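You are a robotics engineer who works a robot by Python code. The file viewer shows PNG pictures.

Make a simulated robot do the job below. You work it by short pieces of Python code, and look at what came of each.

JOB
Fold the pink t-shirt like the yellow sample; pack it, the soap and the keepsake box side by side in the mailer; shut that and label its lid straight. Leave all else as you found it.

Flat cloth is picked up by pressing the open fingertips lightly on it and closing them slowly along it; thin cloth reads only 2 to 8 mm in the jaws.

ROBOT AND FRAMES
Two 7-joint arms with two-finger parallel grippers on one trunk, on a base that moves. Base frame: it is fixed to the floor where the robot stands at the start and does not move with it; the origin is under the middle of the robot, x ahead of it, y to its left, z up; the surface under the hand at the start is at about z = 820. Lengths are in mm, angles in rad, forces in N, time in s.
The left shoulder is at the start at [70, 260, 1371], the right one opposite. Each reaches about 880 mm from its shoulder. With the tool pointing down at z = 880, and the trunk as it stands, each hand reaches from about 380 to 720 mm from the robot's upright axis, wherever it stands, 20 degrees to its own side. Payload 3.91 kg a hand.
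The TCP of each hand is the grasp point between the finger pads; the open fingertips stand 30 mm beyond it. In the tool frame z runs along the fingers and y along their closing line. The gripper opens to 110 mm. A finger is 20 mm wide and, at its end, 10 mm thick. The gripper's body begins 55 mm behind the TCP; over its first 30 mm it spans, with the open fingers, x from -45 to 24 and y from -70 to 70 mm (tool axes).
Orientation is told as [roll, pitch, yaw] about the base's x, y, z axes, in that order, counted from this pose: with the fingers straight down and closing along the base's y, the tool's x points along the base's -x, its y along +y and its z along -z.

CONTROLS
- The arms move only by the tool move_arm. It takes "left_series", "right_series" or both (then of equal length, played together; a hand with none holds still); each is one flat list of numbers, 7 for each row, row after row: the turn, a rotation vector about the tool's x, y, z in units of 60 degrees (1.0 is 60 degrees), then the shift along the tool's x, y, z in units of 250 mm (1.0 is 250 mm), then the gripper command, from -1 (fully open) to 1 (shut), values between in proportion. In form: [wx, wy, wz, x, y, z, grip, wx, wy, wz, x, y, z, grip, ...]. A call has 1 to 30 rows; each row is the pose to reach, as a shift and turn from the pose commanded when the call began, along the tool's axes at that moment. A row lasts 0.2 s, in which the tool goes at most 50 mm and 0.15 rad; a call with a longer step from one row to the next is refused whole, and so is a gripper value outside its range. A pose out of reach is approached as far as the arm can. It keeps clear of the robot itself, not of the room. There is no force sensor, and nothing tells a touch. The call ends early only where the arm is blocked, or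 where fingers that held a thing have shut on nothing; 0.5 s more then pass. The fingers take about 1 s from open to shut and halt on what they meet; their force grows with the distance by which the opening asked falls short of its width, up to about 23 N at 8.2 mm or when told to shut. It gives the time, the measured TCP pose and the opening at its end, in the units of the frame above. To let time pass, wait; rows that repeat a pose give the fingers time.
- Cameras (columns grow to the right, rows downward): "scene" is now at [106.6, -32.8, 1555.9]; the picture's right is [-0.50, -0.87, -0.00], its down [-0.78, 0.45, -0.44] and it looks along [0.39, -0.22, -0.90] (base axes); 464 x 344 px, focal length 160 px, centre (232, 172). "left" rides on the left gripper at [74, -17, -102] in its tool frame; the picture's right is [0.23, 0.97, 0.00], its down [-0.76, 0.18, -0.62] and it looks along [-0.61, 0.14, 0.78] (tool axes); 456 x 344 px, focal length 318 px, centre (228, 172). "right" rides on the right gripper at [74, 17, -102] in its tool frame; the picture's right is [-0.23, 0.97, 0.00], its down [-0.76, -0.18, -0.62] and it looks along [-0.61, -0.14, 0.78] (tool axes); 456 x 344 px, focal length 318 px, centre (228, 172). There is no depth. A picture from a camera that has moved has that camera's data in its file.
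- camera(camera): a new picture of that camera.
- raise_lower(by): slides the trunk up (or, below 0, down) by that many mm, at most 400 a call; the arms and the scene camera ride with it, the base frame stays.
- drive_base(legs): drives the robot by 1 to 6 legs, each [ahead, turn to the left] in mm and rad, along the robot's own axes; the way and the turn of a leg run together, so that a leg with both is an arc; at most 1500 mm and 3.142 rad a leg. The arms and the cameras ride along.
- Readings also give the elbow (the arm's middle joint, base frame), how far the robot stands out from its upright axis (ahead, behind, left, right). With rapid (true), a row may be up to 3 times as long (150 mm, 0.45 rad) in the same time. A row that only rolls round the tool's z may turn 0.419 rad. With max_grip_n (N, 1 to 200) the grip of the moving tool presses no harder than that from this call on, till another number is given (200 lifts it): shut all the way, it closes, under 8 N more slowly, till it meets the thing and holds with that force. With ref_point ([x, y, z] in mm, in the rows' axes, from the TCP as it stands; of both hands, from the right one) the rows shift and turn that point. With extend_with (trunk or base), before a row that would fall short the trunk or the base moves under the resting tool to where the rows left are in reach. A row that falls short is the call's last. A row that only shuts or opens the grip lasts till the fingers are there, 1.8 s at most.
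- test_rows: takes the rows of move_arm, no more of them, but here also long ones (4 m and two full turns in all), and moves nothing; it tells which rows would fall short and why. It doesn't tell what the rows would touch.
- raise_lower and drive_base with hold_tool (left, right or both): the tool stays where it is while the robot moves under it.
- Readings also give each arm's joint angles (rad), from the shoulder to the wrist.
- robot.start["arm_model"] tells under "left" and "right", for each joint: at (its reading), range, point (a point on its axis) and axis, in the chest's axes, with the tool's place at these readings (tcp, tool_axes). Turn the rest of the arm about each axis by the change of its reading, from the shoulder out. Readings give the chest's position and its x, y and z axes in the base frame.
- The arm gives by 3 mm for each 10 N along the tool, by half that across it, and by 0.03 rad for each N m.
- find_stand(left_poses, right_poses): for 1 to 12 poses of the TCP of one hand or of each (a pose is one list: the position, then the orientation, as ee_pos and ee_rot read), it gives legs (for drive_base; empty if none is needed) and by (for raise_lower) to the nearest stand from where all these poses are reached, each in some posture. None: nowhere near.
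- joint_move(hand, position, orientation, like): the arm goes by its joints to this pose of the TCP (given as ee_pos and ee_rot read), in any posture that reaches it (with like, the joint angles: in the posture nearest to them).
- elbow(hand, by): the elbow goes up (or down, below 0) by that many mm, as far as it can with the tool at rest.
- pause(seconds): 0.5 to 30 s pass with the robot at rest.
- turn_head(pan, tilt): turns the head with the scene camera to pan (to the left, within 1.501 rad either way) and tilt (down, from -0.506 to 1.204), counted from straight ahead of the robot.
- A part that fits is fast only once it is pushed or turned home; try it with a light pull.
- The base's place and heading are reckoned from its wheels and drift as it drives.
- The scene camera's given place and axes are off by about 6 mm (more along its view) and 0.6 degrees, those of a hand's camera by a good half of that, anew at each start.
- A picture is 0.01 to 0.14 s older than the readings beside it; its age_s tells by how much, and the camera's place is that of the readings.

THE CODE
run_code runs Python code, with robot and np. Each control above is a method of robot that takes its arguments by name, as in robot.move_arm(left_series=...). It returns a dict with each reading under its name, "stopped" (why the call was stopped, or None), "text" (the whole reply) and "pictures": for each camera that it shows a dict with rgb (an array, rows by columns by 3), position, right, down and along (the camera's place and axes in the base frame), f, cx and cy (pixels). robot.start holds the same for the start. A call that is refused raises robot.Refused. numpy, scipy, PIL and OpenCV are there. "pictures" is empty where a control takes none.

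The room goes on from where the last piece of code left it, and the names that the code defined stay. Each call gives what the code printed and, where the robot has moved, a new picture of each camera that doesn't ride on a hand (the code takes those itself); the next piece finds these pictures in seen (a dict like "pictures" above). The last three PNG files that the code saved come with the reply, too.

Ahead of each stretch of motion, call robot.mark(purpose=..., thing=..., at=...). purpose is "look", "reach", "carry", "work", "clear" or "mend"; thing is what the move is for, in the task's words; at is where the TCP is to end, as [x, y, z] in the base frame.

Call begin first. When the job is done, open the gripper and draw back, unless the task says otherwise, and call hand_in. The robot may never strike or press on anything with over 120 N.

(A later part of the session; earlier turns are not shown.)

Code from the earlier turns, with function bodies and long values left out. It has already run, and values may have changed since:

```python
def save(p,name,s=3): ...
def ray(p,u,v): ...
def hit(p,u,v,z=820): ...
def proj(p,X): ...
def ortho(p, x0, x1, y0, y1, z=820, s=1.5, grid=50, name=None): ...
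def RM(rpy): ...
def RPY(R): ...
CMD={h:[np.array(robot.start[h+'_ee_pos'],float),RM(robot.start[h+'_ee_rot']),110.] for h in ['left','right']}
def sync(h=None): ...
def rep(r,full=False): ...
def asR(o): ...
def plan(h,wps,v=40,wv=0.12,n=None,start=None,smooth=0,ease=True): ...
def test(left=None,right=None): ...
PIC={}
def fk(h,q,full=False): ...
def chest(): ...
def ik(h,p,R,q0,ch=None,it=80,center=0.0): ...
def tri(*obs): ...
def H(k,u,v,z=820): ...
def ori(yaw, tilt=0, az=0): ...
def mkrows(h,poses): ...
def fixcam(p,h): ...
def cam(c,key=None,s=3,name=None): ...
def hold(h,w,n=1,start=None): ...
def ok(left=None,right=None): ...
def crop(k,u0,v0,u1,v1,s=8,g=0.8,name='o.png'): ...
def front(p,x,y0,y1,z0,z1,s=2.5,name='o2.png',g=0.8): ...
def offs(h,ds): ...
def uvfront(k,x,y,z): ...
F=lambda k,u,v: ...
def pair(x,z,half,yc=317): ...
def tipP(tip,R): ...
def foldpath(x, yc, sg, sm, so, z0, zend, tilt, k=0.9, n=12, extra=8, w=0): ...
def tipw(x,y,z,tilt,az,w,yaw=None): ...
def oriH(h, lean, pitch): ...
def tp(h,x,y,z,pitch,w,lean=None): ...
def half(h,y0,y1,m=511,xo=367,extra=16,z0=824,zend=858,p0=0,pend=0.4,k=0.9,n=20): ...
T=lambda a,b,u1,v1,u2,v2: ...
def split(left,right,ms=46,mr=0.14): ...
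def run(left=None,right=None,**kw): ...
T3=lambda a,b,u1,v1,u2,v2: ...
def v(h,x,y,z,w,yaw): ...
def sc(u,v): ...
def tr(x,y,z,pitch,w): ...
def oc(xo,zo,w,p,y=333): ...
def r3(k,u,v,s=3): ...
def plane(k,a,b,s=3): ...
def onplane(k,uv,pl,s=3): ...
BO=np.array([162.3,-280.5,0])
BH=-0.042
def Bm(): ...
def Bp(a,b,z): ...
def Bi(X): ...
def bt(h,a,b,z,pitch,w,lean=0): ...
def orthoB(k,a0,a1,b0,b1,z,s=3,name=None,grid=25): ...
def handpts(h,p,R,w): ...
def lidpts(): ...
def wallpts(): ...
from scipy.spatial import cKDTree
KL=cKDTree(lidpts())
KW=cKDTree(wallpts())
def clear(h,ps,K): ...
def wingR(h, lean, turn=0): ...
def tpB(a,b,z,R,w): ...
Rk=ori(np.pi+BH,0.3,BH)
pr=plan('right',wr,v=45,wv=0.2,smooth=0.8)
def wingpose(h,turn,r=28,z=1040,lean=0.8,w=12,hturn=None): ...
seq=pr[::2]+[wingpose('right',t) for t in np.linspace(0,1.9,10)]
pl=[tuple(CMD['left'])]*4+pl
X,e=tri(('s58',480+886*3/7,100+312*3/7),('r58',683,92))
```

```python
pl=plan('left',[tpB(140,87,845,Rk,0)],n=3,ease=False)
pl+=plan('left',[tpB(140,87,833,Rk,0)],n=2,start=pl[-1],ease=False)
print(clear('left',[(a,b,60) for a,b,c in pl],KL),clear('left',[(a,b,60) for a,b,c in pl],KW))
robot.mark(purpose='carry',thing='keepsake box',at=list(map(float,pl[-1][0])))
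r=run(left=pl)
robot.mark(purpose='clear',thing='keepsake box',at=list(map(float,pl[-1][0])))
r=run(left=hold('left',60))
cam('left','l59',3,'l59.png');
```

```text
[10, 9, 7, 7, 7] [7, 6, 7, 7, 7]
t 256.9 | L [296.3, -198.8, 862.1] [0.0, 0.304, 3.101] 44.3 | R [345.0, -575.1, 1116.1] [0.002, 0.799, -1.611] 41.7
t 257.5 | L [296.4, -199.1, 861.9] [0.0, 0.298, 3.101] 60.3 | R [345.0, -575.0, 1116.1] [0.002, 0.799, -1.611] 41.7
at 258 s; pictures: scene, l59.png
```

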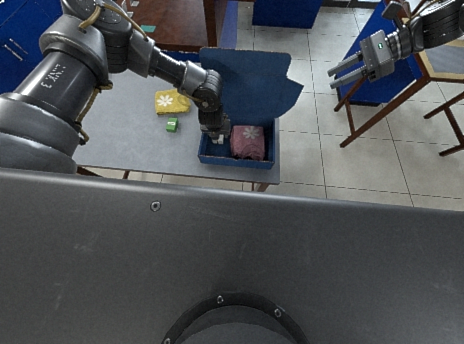

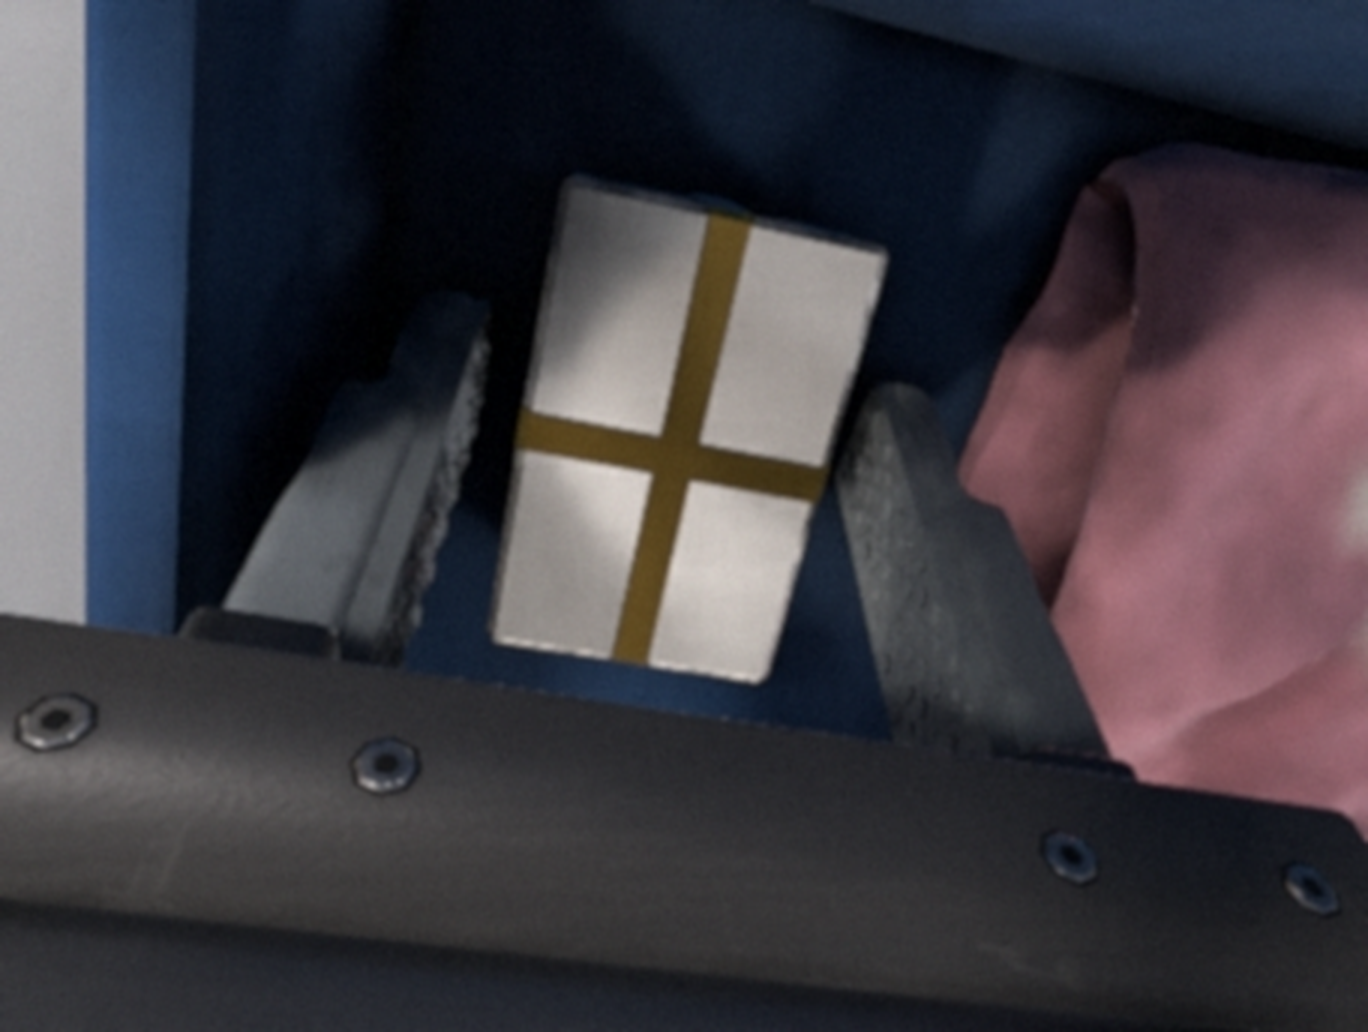

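```python
Rs=ori(np.pi-0.06)
pl=plan('left',[tpB(122,88,915,Rk,60),tpB(100,200,935,ori(np.pi+BH,0.15,BH),66),(tipP([345,20,880],Rs),Rs,70)],v=40,smooth=0.7)
print(len(pl),clear('left',pl,KL),clear('left',pl,KW))
if ok(left=pl):
    robot.mark(purpose='reach',thing='soap',at=[347,21,860])
    r=run(left=pl)
    cam('left','l60',3,'l60.png')
    ortho(PIC['l60'],280,420,-50,90,846,5,10,'o.png');
```

```text
10 [11, 19, 25, 23, 23, 20, 32, 40, 31, 40] [6, 11, 21, 34, 38, 39, 48, 70, 94, 107]
every row is in reach
t 260.2 | L [343.9, 20.4, 910.7] [0.0, 0.0, 3.079] 70.3 | R [344.7, -574.9, 1116.3] [0.002, 0.799, -1.611] 41.7
at 260 s; pictures: scene, l60.png, o.png
```

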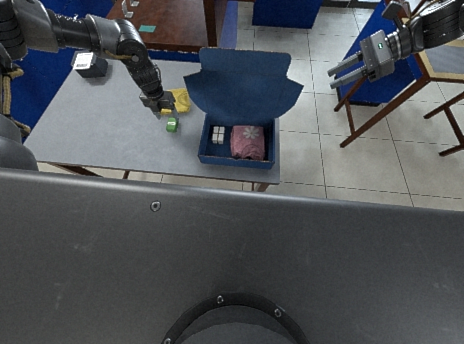

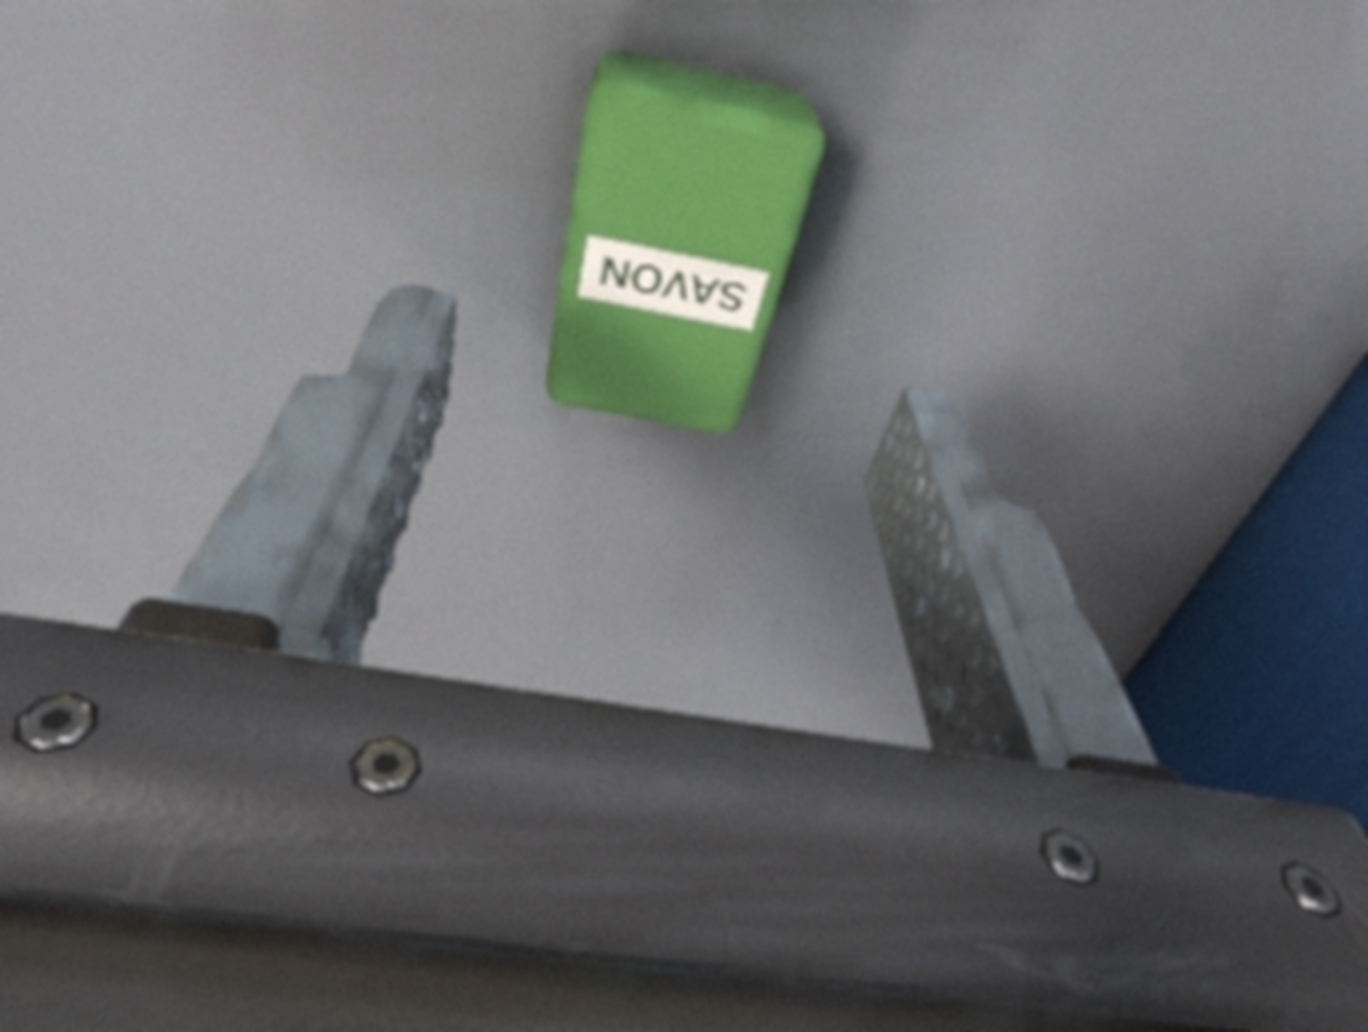

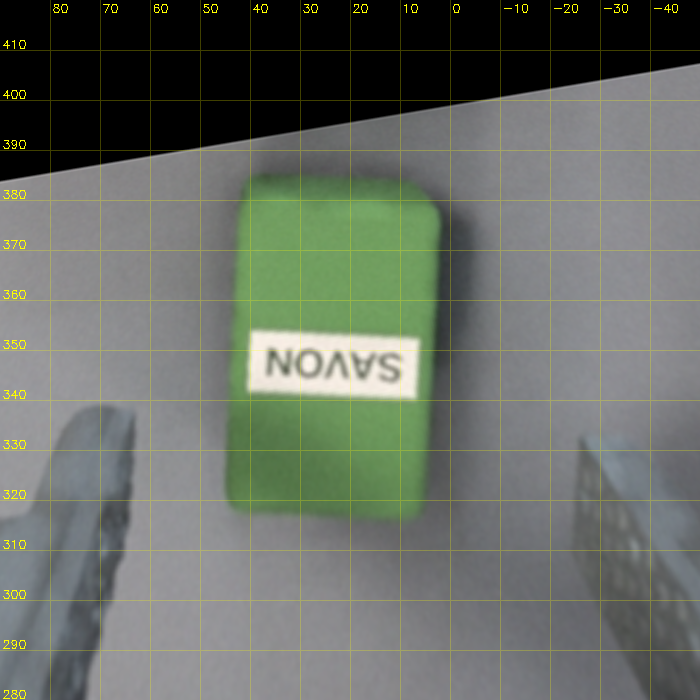

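```python
pl=plan('left',[(tipP([346.5,23.2,828],Rs),Rs,62)],n=3,ease=False)
robot.mark(purpose='reach',thing='soap',at=[346.5,23.2,858])
r=run(left=pl)
r=run(left=hold('left',0),max_grip_n=12)
Rs2=ori(np.pi+BH)
pl=plan('left',[(tipP([338,22,885],Rs),Rs,0),tpB(95,225,925,Rs2,0),tpB(62,95,922,Rs2,0),tpB(62,87,870,Rs2,0)],v=38,smooth=0.7)
print(len(pl),clear('left',[(a,b,42) for a,b,c in pl],KL),clear('left',[(a,b,42) for a,b,c in pl],KW))
if 36<r['left_gripper_opening' if 'left_gripper_opening' in r else [k for k in r if 'left' in k and ('open' in k or 'grip' in k)][0]]<45 and ok(left=pl):
    robot.mark(purpose='carry',thing='soap',at=list(map(float,Bp(62,87,861))))
    r=run(left=pl)
    cam('left','l61',3,'l61.png')
```

```text
t 261.7 | L [345.9, 23.8, 857.9] [0.0, -0.003, 3.079] 61.3 | R [345.0, -574.9, 1116.1] [0.002, 0.799, -1.611] 41.7
t 263.1 | L [345.6, 23.6, 858.4] [0.0, -0.003, 3.079] 41.5 | R [344.9, -575.0, 1116.1] [0.002, 0.799, -1.611] 41.7
11 [43, 40, 37, 49, 31, 17, 22, 30, 40, 42, 42] [98, 111, 102, 79, 58, 39, 33, 32, 26, 18, 15]
every row is in reach
t 265.7 | L [227.8, -195.6, 900.0] [0.004, 0.002, 3.1] 41.5 | R [345.1, -574.7, 1116.2] [0.002, 0.799, -1.611] 41.7
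at 266 s; pictures: scene, l61.png
```

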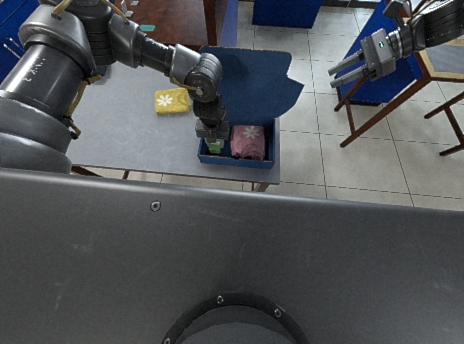

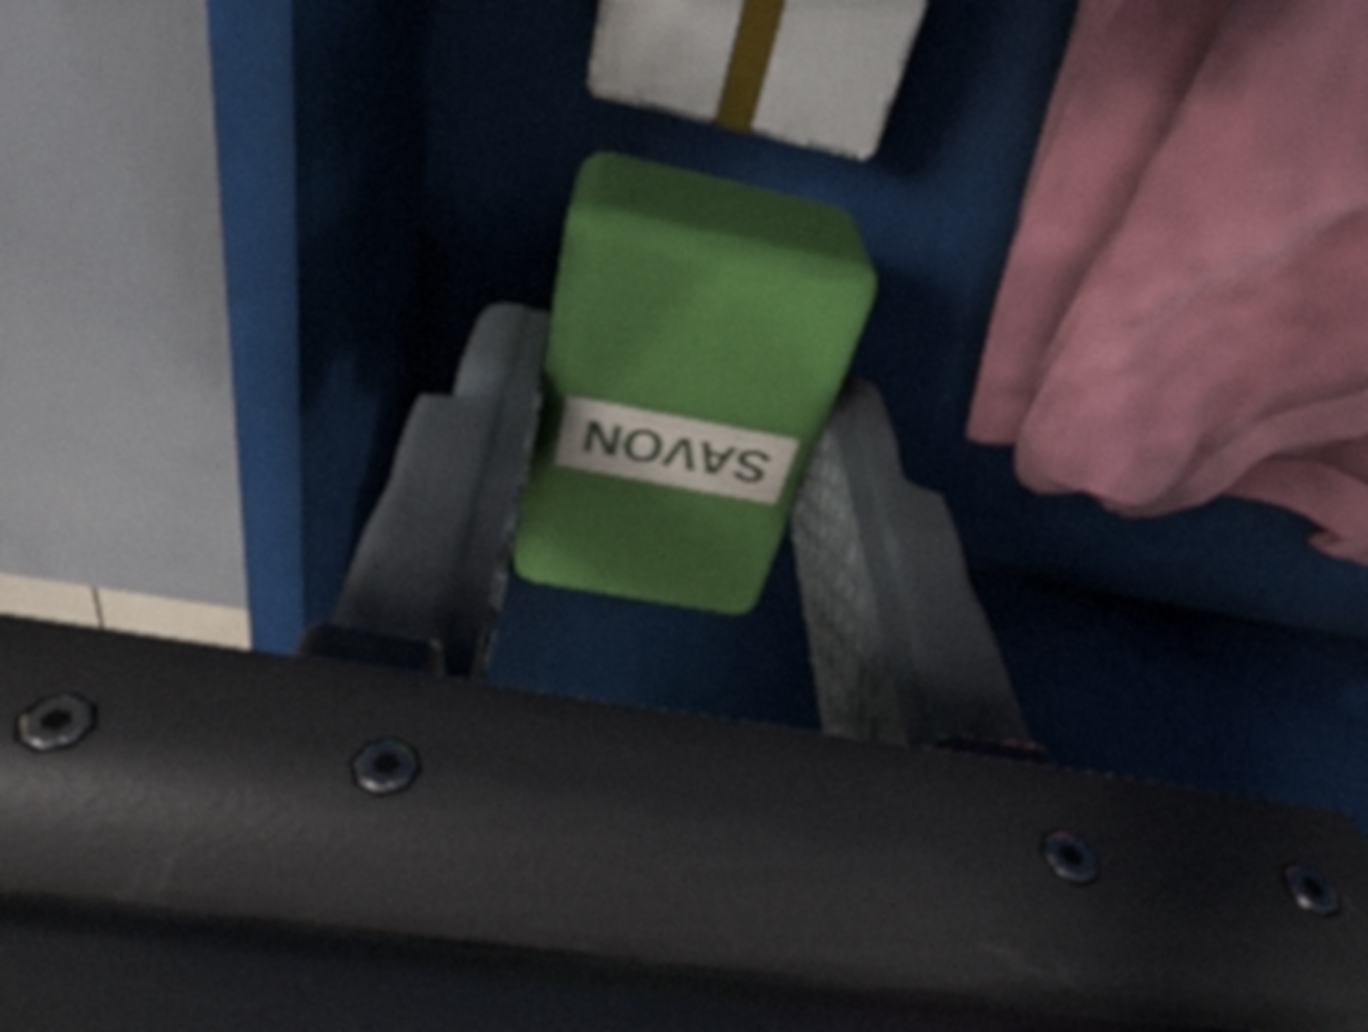

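```python
ke=Bi(H('l61',735,130,852)); print('keepsake near edge',ke)
a0=min(62,ke[0]-40)
pl=plan('left',[tpB(a0,87,842,Rs2,0)],n=2,ease=False)
pl+=plan('left',[tpB(a0,87,831,Rs2,0)],n=2,start=pl[-1],ease=False)
r=run(left=pl)
robot.mark(purpose='clear',thing='soap',at=list(map(float,Bp(a0,87,960))))
r=run(left=hold('left',58))
pl=plan('left',[tpB(a0,87,905,Rs2,58),tpB(a0+5,115,985,ori(np.pi+BH-0.15),55)],v=42,smooth=0.5)
print(clear('left',pl,KL),clear('left',pl,KW))
r=run(left=pl)
cam('left','l62',3,'l62.png'); cam('scene','s62',0); crop('s62',480,100,1000,560,7,0.7,'o.png');
```

```text
keepsake near edge [ 99.  88. 852.]
t 267.0 | L [224.4, -195.5, 861.4] [0.004, 0.002, 3.098] 41.5 | R [344.9, -574.9, 1116.1] [0.002, 0.799, -1.611] 41.7
t 267.6 | L [224.5, -195.9, 861.3] [0.002, 0.002, 3.098] 57.5 | R [344.8, -575.1, 1116.2] [0.002, 0.799, -1.611] 41.7
[45, 45, 42, 39, 38] [8, 12, 39, 76, 95]
t 269.2 | L [230.2, -168.3, 1015.7] [0.003, 0.002, 2.953] 54.5 | R [345.1, -575.2, 1116.0] [0.002, 0.799, -1.611] 41.7
at 269 s; pictures: scene, l62.png, o.png
```

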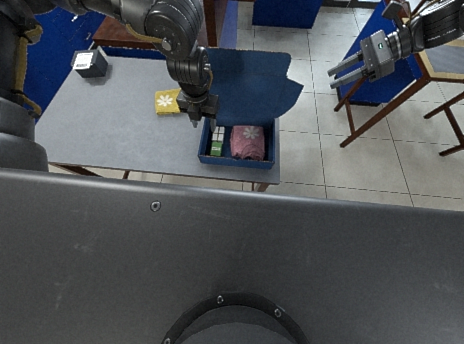

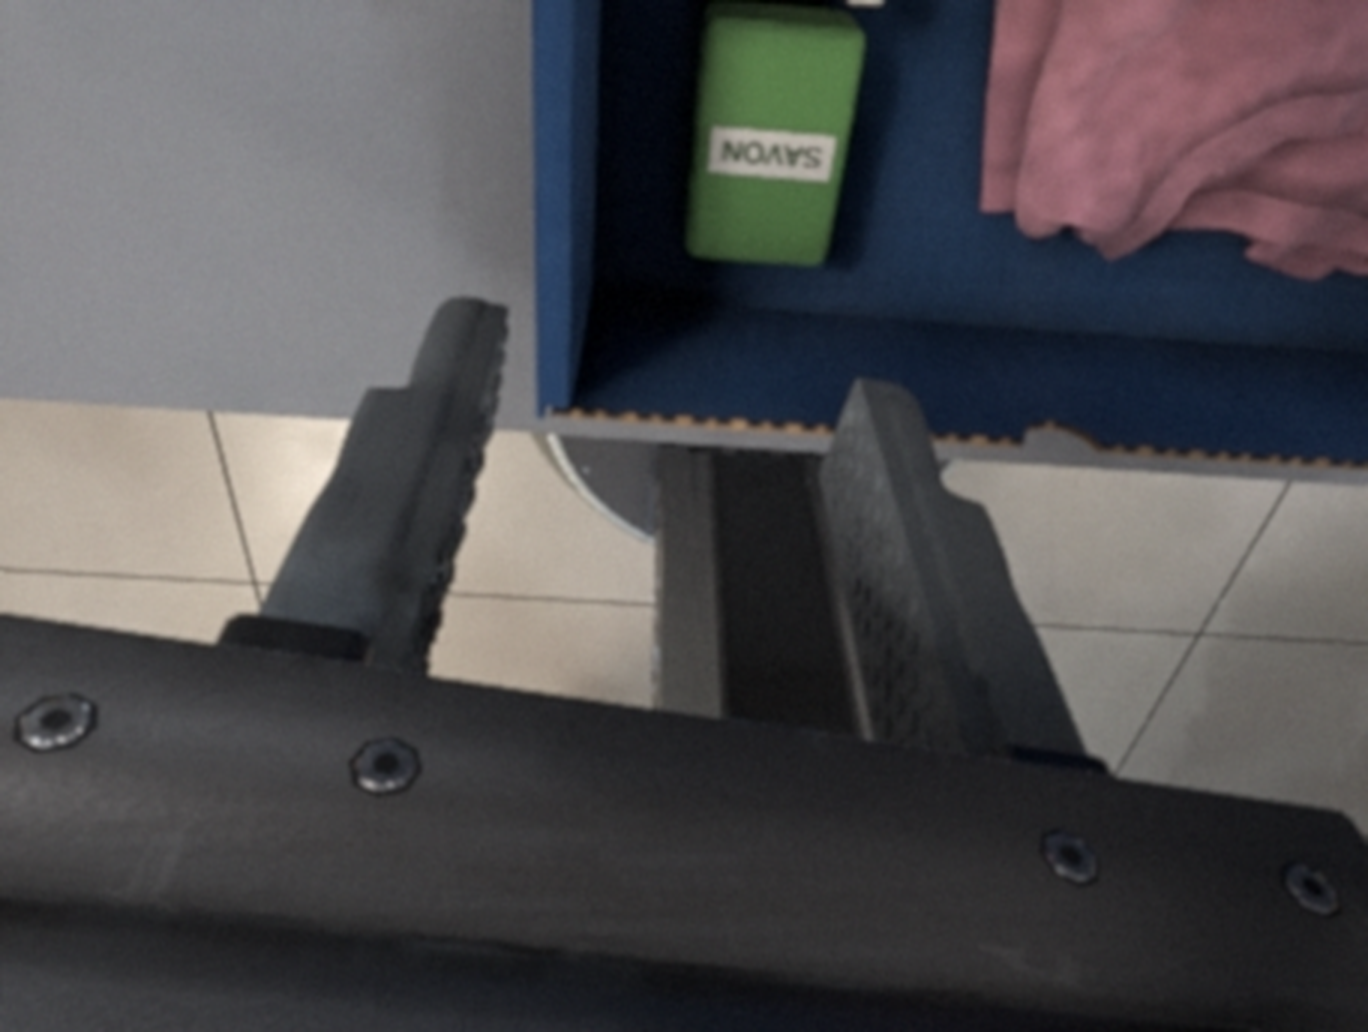

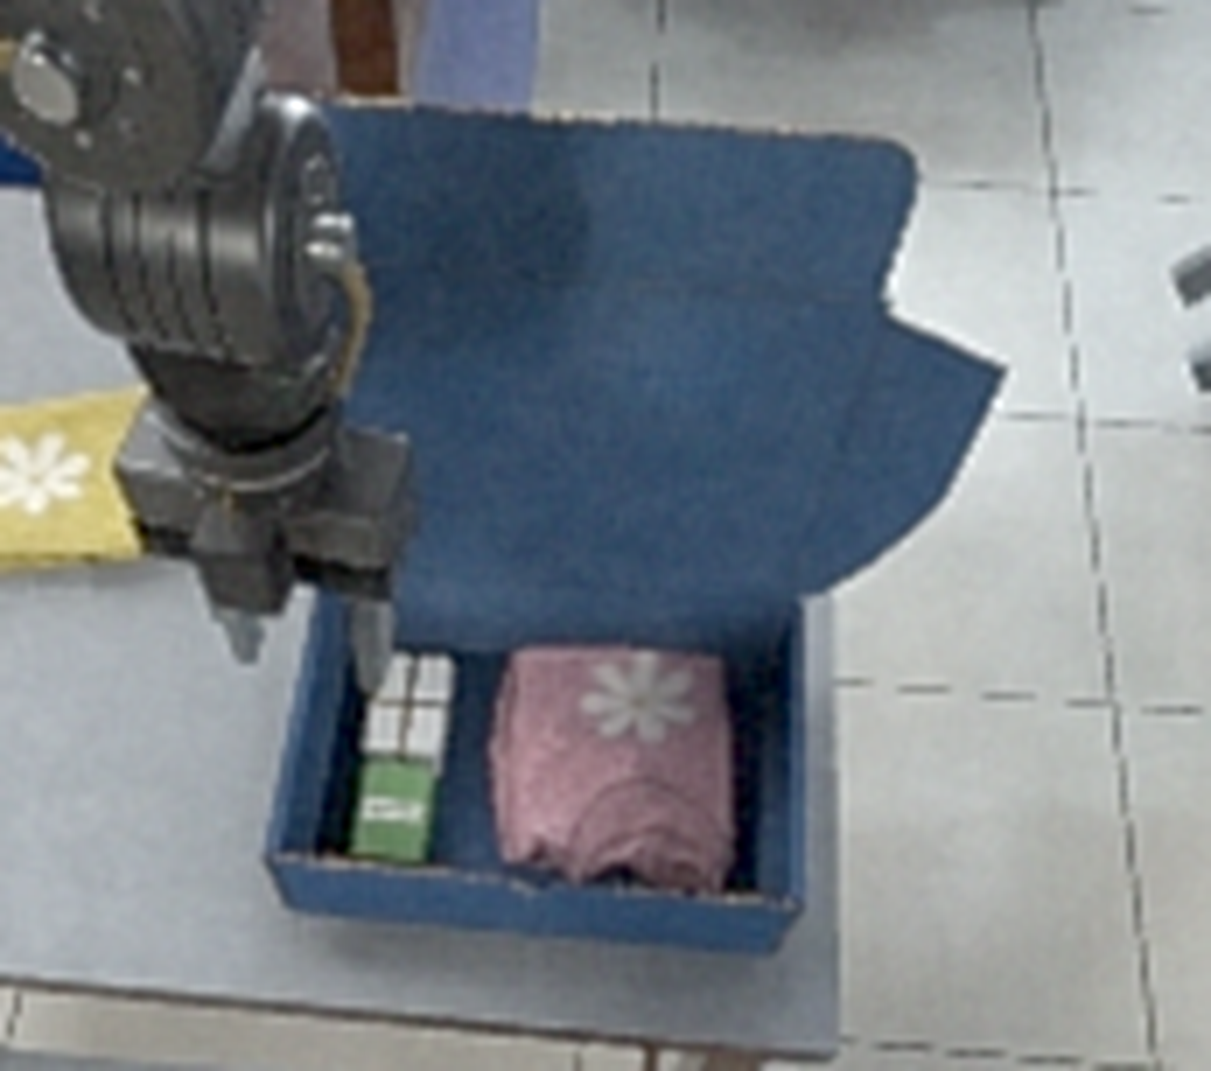

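```python
cam('right','r62',0)
def pj(k,X): return ((proj(PIC[k],np.array(X,float))+1/3)*3).round(0)
for X in [(0,-151,890),(0,-151,821),(204,-151,821),(204,-151,890),(202,-137,1095),(202,-200,1070),(202,-137,1160)]:
    print(X,pj('r62',Bp(*X)),pj('s62',Bp(*X)))
print(Bi(PIC['r62']['position']),Bi(PIC['s62']['position']))
def onA(k,u,v,a):
    p=PIC[k]; d=Bm().T@ray(p,u/3-1/3,v/3-1/3); o=Bm().T@(p['position']-BO); t=(a-o[0])/d[0]; return (o+t*d).round(1)
def onB(k,u,v,b):
    p=PIC[k]; d=Bm().T@ray(p,u/3-1/3,v/3-1/3); o=Bm().T@(p['position']-BO); t=(b-o[1])/d[1]; return (o+t*d).round(1)
for nm,(x,y) in dict(tip=(1003,370),root=(886,312),top=(900,142),bend=(940,503),hinge=(805,598)).items():
    print(nm,[tuple(onA('s62',480+x*3/7,99+y*3/7,a)) for a in (202,215,230)])
for b in (-137,-170,-200): print(b,onB('r62',730,252,b),onB('r62',683,92,b))
crop('r62',540,0,900,330,9,0.8,'o.png')
```

```text
(0, -151, 890) [256. 326.] [825. 491.]
(0, -151, 821) [342. 370.] [813. 511.]
(204, -151, 821) [760. 281.] [814. 392.]
(204, -151, 890) [745. 217.] [825. 363.]
(202, -137, 1095) [ 601. -358.] [861. 234.]
(202, -200, 1070) [682.  61.] [912. 259.]
(202, -137, 1160) [ 448. -984.] [883. 170.]
[ 212.8 -308.6 1236.6] [-270.8  -12.2 1454.9]
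tip [(np.float64(202.0), np.float64(-197.4), np.float64(1071.8)), (np.float64(215.0), np.float64(-202.5), np.float64(1061.2)), (np.float64(230.0), np.float64(-208.3), np.float64(1049.1))]
root [(np.float64(202.0), np.float64(-135.4), np.float64(1096.5)), (np.float64(215.0), np.float64(-138.8), np.float64(1086.6)), (np.float64(230.0), np.float64(-142.7), np.float64(1075.3))]
top [(np.float64(202.0), np.float64(-118.5), np.float64(1167.4)), (np.float64(215.0), np.float64(-121.5), np.float64(1159.5)), (np.float64(230.0), np.float64(-124.8), np.float64(1150.4))]
bend [(np.float64(202.0), np.float64(-197.6), np.float64(989.8)), (np.float64(215.0), np.float64(-202.7), np.float64(977.0)), (np.float64(230.0), np.float64(-208.6), np.float64(962.3))]
hinge [(np.float64(202.0), np.float64(-145.9), np.float64(908.6)), (np.float64(215.0), np.float64(-149.5), np.float64(893.6)), (np.float64(230.0), np.float64(-153.8), np.float64(876.3))]
-137 [ 193.1 -137.   827.1] [ 193.4 -137.   957.8]
-170 [ 196.9 -170.   905.8] [ 197.1 -170.  1011.4]
-200 [ 200.3 -200.   977.4] [ 200.5 -200.  1060.1]
at 269 s; pictures: o.png
```

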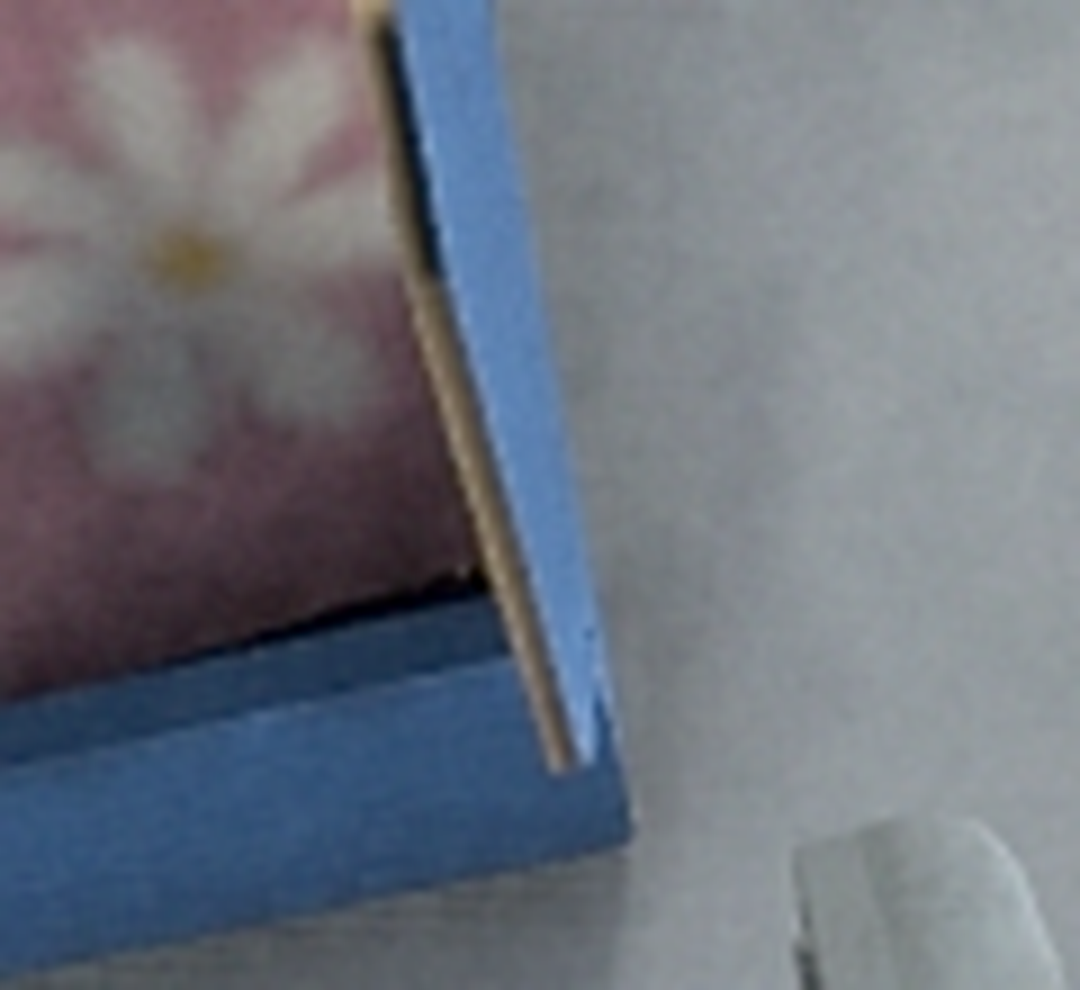

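```python
print('left tip',onA('s56',553,229,202),onA('s56',603,208,202))
pl=plan('left',[tpB(105,225,1045,ori(BH+2.35,0.35,BH-1.0),48),tpB(197,255,1085,wingR('left',0.8),40)],v=42,wv=0.135,smooth=1.0)
print(len(pl),clear('left',pl,KL))
seq=pl[::2]+[wingpose('left',t,z=1020) for t in np.linspace(0,1.6,8)]
if ok(left=seq):
    robot.mark(purpose='reach',thing='mailer lid wings',at=list(map(float,pl[-1][0])))
    r=run(left=pl)
    cam('left','l63',3,'l63.png'); cam('scene','s63',3,'s63.png')
```

```text
left tip [ 202.   197.1 1073.4] [ 202.   135.5 1102.1]
13 [37, 37, 41, 53, 72, 72, 64, 54, 48, 45, 45, 49, 53]
every row is in reach
t 272.6 | L [370.4, -12.3, 1106.6] [0.002, 0.799, 1.529] 39.5 | R [345.1, -574.9, 1116.0] [0.002, 0.799, -1.611] 41.7
at 273 s; pictures: scene, l63.png, s63.png
```

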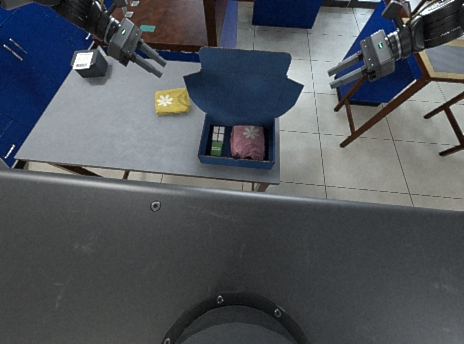

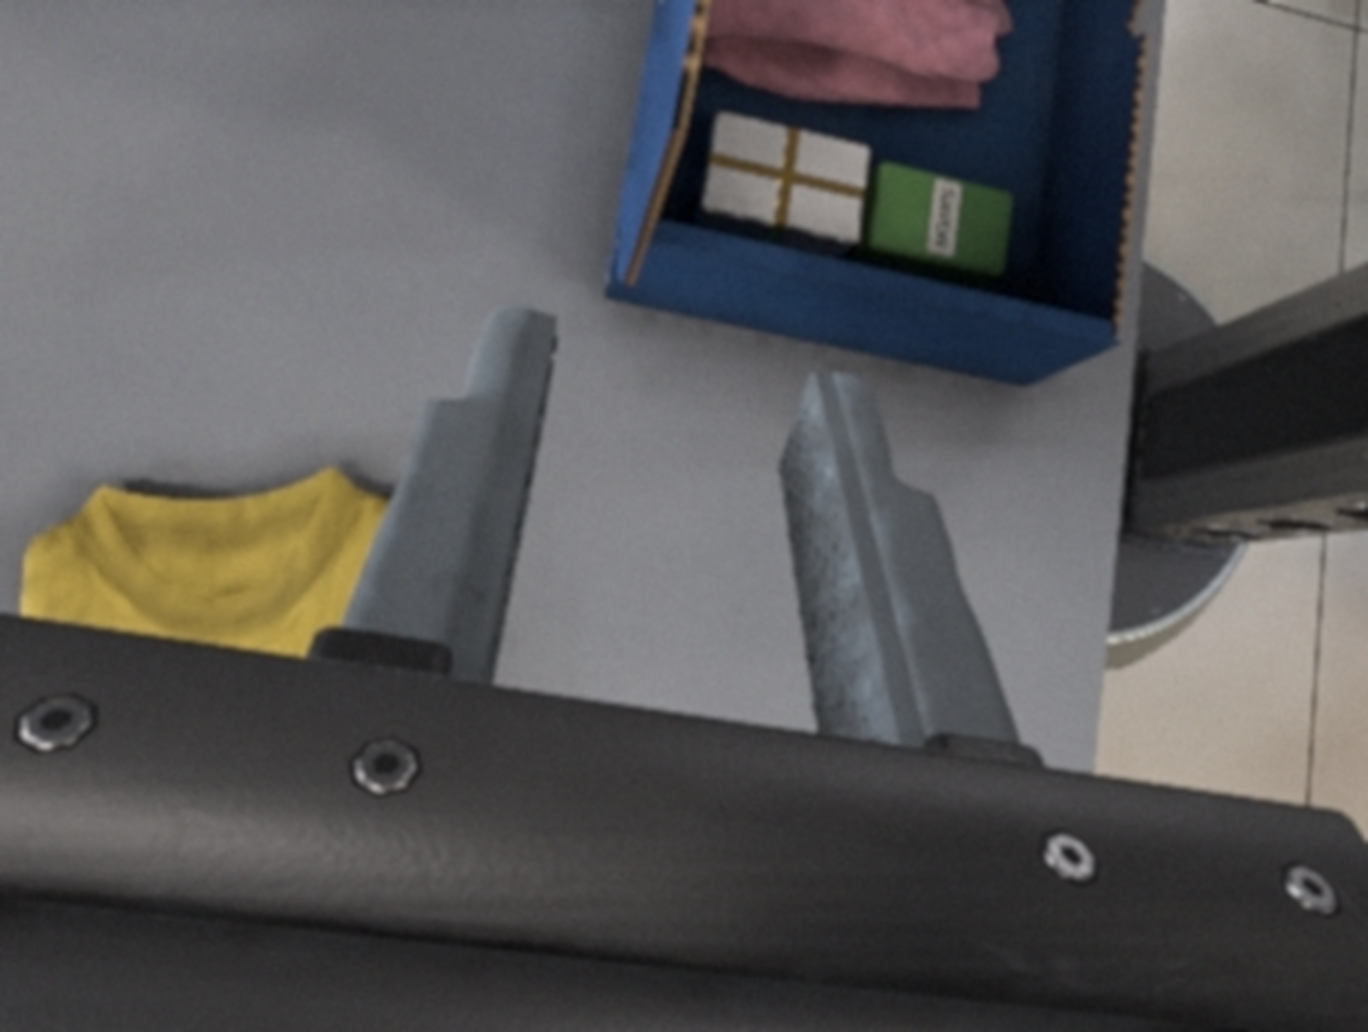

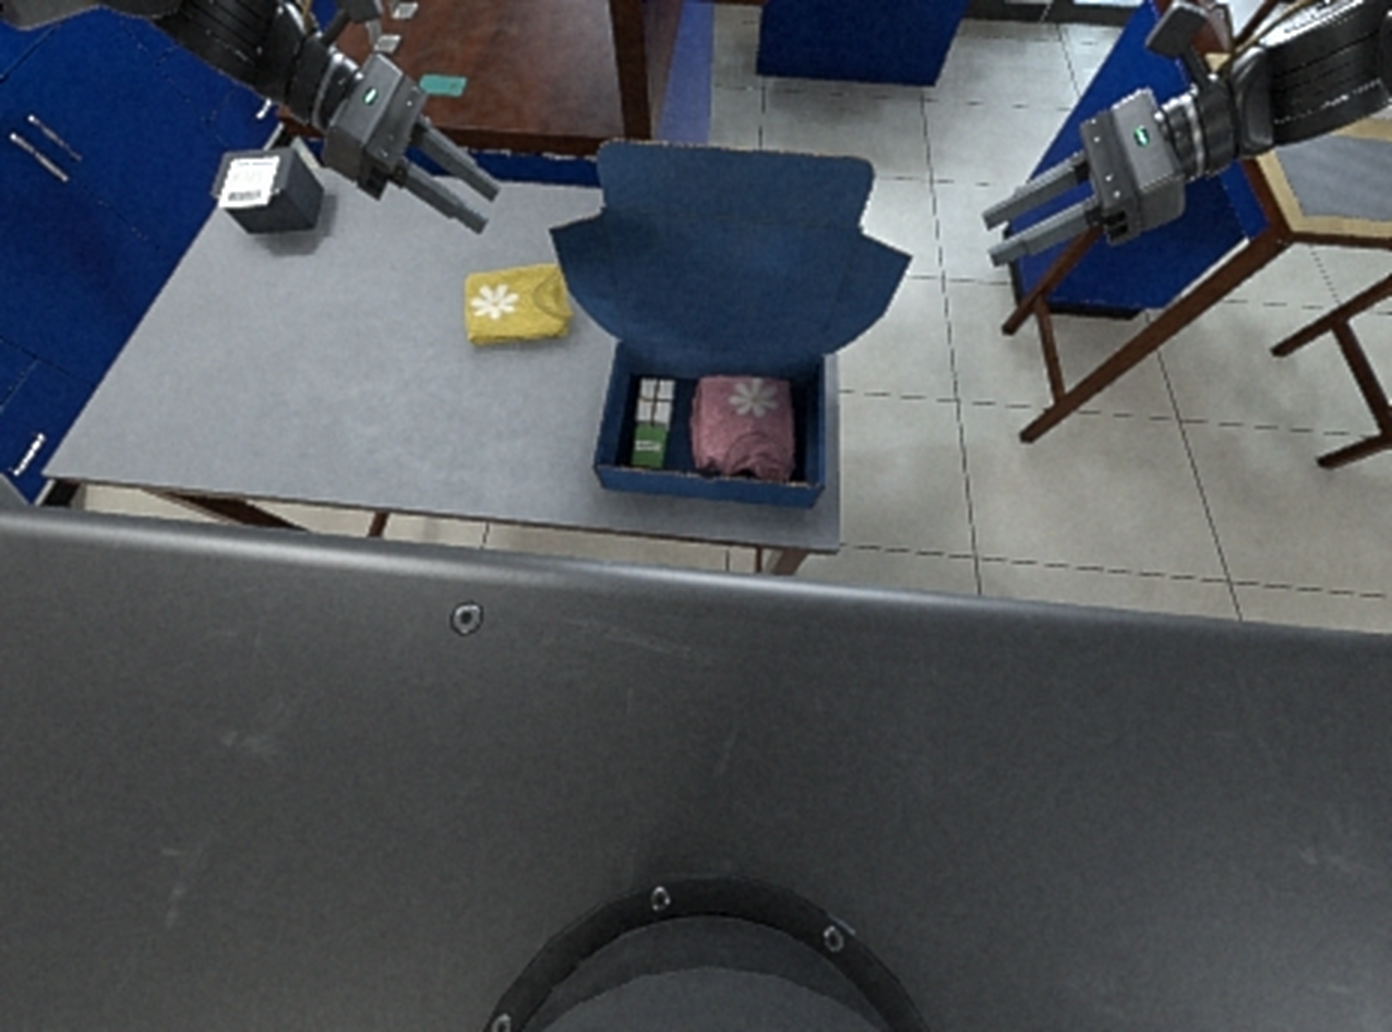

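```python
for b in (198,200): print(onB('l63',680,128,b),onB('l63',631,283,b))
print('corners', Bi(H('l63',607,294,821)),Bi(H('l63',1027,385,821)),Bi(H('l63',1117,343,890)))
print('cornersR', Bi(H('r62',750,278,821)),Bi(H('r62',335,367,821)),Bi(H('r62',243,320,890)))
def wpose(h,phi,r,w,psi,z=1022,lean=0.8,A=201.5,Bc=137):
    # outer pad's tip sits 'gap' outside the wing at radius r
    s=1 if h=='left' else -1
    u=np.array([-np.sin(phi),s*np.cos(phi)]); nout=np.array([np.cos(phi),s*np.sin(phi)])
    nh=np.array([np.cos(psi),s*np.sin(psi)])
    gap=np.interp(phi,[0,0.5,1.4,3],[6,4,2,1.5])
    q=np.array([A,s*Bc])+r*u+gap*nout-w/2*nh
    return tpB(q[0],q[1],z,wingR(h,lean,psi),w)
phis=np.linspace(0,2.1,17)
def wingseq(h):
    out=[]
    for ph in phis:
        psi=float(np.interp(ph,[0,1.3,1.7,2.1],[0,1.3,1.5,1.5]))
        r=float(np.interp(ph,[0,1.3,2.1],[27,27,44])); w=float(np.interp(ph,[0,1.3,1.7,2.1],[13,13,22,26]))
        out.append(wpose(h,ph,r,w,psi))
    return out
WL,WR=wingseq('left'),wingseq('right')
print([int(cKDTree(handpts('left',*a)).query(handpts('right',*b))[0].min()) for a,b in zip(WL,WR)])
P=[[202,b,z] for b in np.arange(-136,137,3) for z in np.arange(890,1166,3)]
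KL0=cKDTree(np.array(P,float)@Bm().T+BO)
print(clear('left',WL,KL0)); print(clear('right',WR,KL0))
print([tuple(Bi(q[0]+30*q[1][:,2])) for q in WL[::4]])
print(ok(left=WL,right=WR))
```

```text
[ 202.6  198.  1062.7] [202.9 198.  978.4]
[ 202.9  200.  1066.2] [203.2 200.  983.7]
corners [205.6 145.1 821. ] [  2.4 145.5 821. ] [  1.3 145.4 890. ]
cornersR [ 199.7 -148.4  821. ] [  -3.5 -148.7  821. ] [  -5.3 -147.3  890. ]
[314, 309, 303, 296, 289, 282, 270, 243, 217, 191, 167, 149, 131, 112, 100, 87, 73]
[23, 23, 23, 23, 23, 23, 23, 22, 22, 22, 22, 24, 26, 29, 30, 31, 31]
[21, 21, 21, 21, 21, 21, 21, 21, 21, 21, 21, 23, 26, 29, 30, 31, 31]
[(np.float64(201.0), np.float64(164.0), np.float64(1022.0)), (np.float64(185.8), np.float64(159.1), np.float64(1022.0)), (np.float64(176.2), np.float64(147.2), np.float64(1022.0)), (np.float64(167.4), np.float64(129.3), np.float64(1022.0)), (np.float64(161.7), np.float64(103.4), np.float64(1022.0))]
every row is in reach
True
at 273 s; pictures: scene
```

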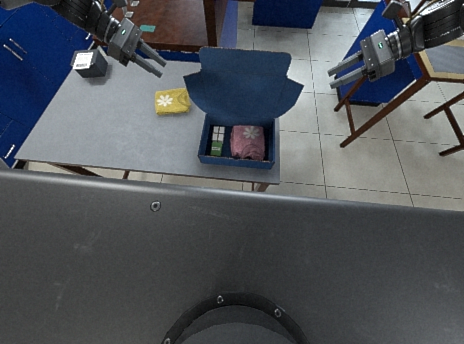

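```python
def wingseq(h):
    out=[]
    for ph in phis:
        psi=float(np.interp(ph,[0,1.3,1.7,2.1],[0,1.3,1.5,1.5]))
        r=float(np.interp(ph,[0,1.3,2.1],[27,27,44])); w=float(np.interp(ph,[0,1.3,1.7,2.1],[13,13,22,26]))
        out.append(wpose(h,ph,r,w,psi,A=203 if h=='left' else 200.5,Bc=135.5 if h=='left' else 137))
    return out
WL,WR=wingseq('left'),wingseq('right')
al=plan('left',[tpB(202.5,205,1058,WL[0][1],30),(WL[0][0],WL[0][1],13)],n=6)
ar=plan('right',[tpB(200,-207,1058,WR[0][1],30),(WR[0][0],WR[0][1],13)],n=6)
robot.mark(purpose='reach',thing='mailer lid wings',at=list(map(float,WL[0][0])))
r=run(left=al,right=ar,max_grip_n=200)
robot.mark(purpose='work',thing='mailer lid wings',at=list(map(float,WL[-1][0])))
r=run(left=WL[1:9],right=WR[1:9])
cam('left','l64',3,'l64.png'); cam('right','r64',3,'r64.png'); cam('scene','s64',0); crop('s64',420,60,1040,560,6,0.7,'o.png')
```

```text
t 274.1 | L [372.2, -104.8, 1043.3] [0.007, 0.796, 1.529] 12.5 | R [354.9, -473.9, 1043.0] [-0.004, 0.796, -1.62] 13.4
t 276.5 | L [327.2, -129.3, 1043.2] [0.005, 0.801, 2.585] 13.3 | R [311.9, -445.8, 1043.5] [-0.002, 0.801, -2.665] 13.6
at 277 s; pictures: scene, l64.png, r64.png, o.png
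```

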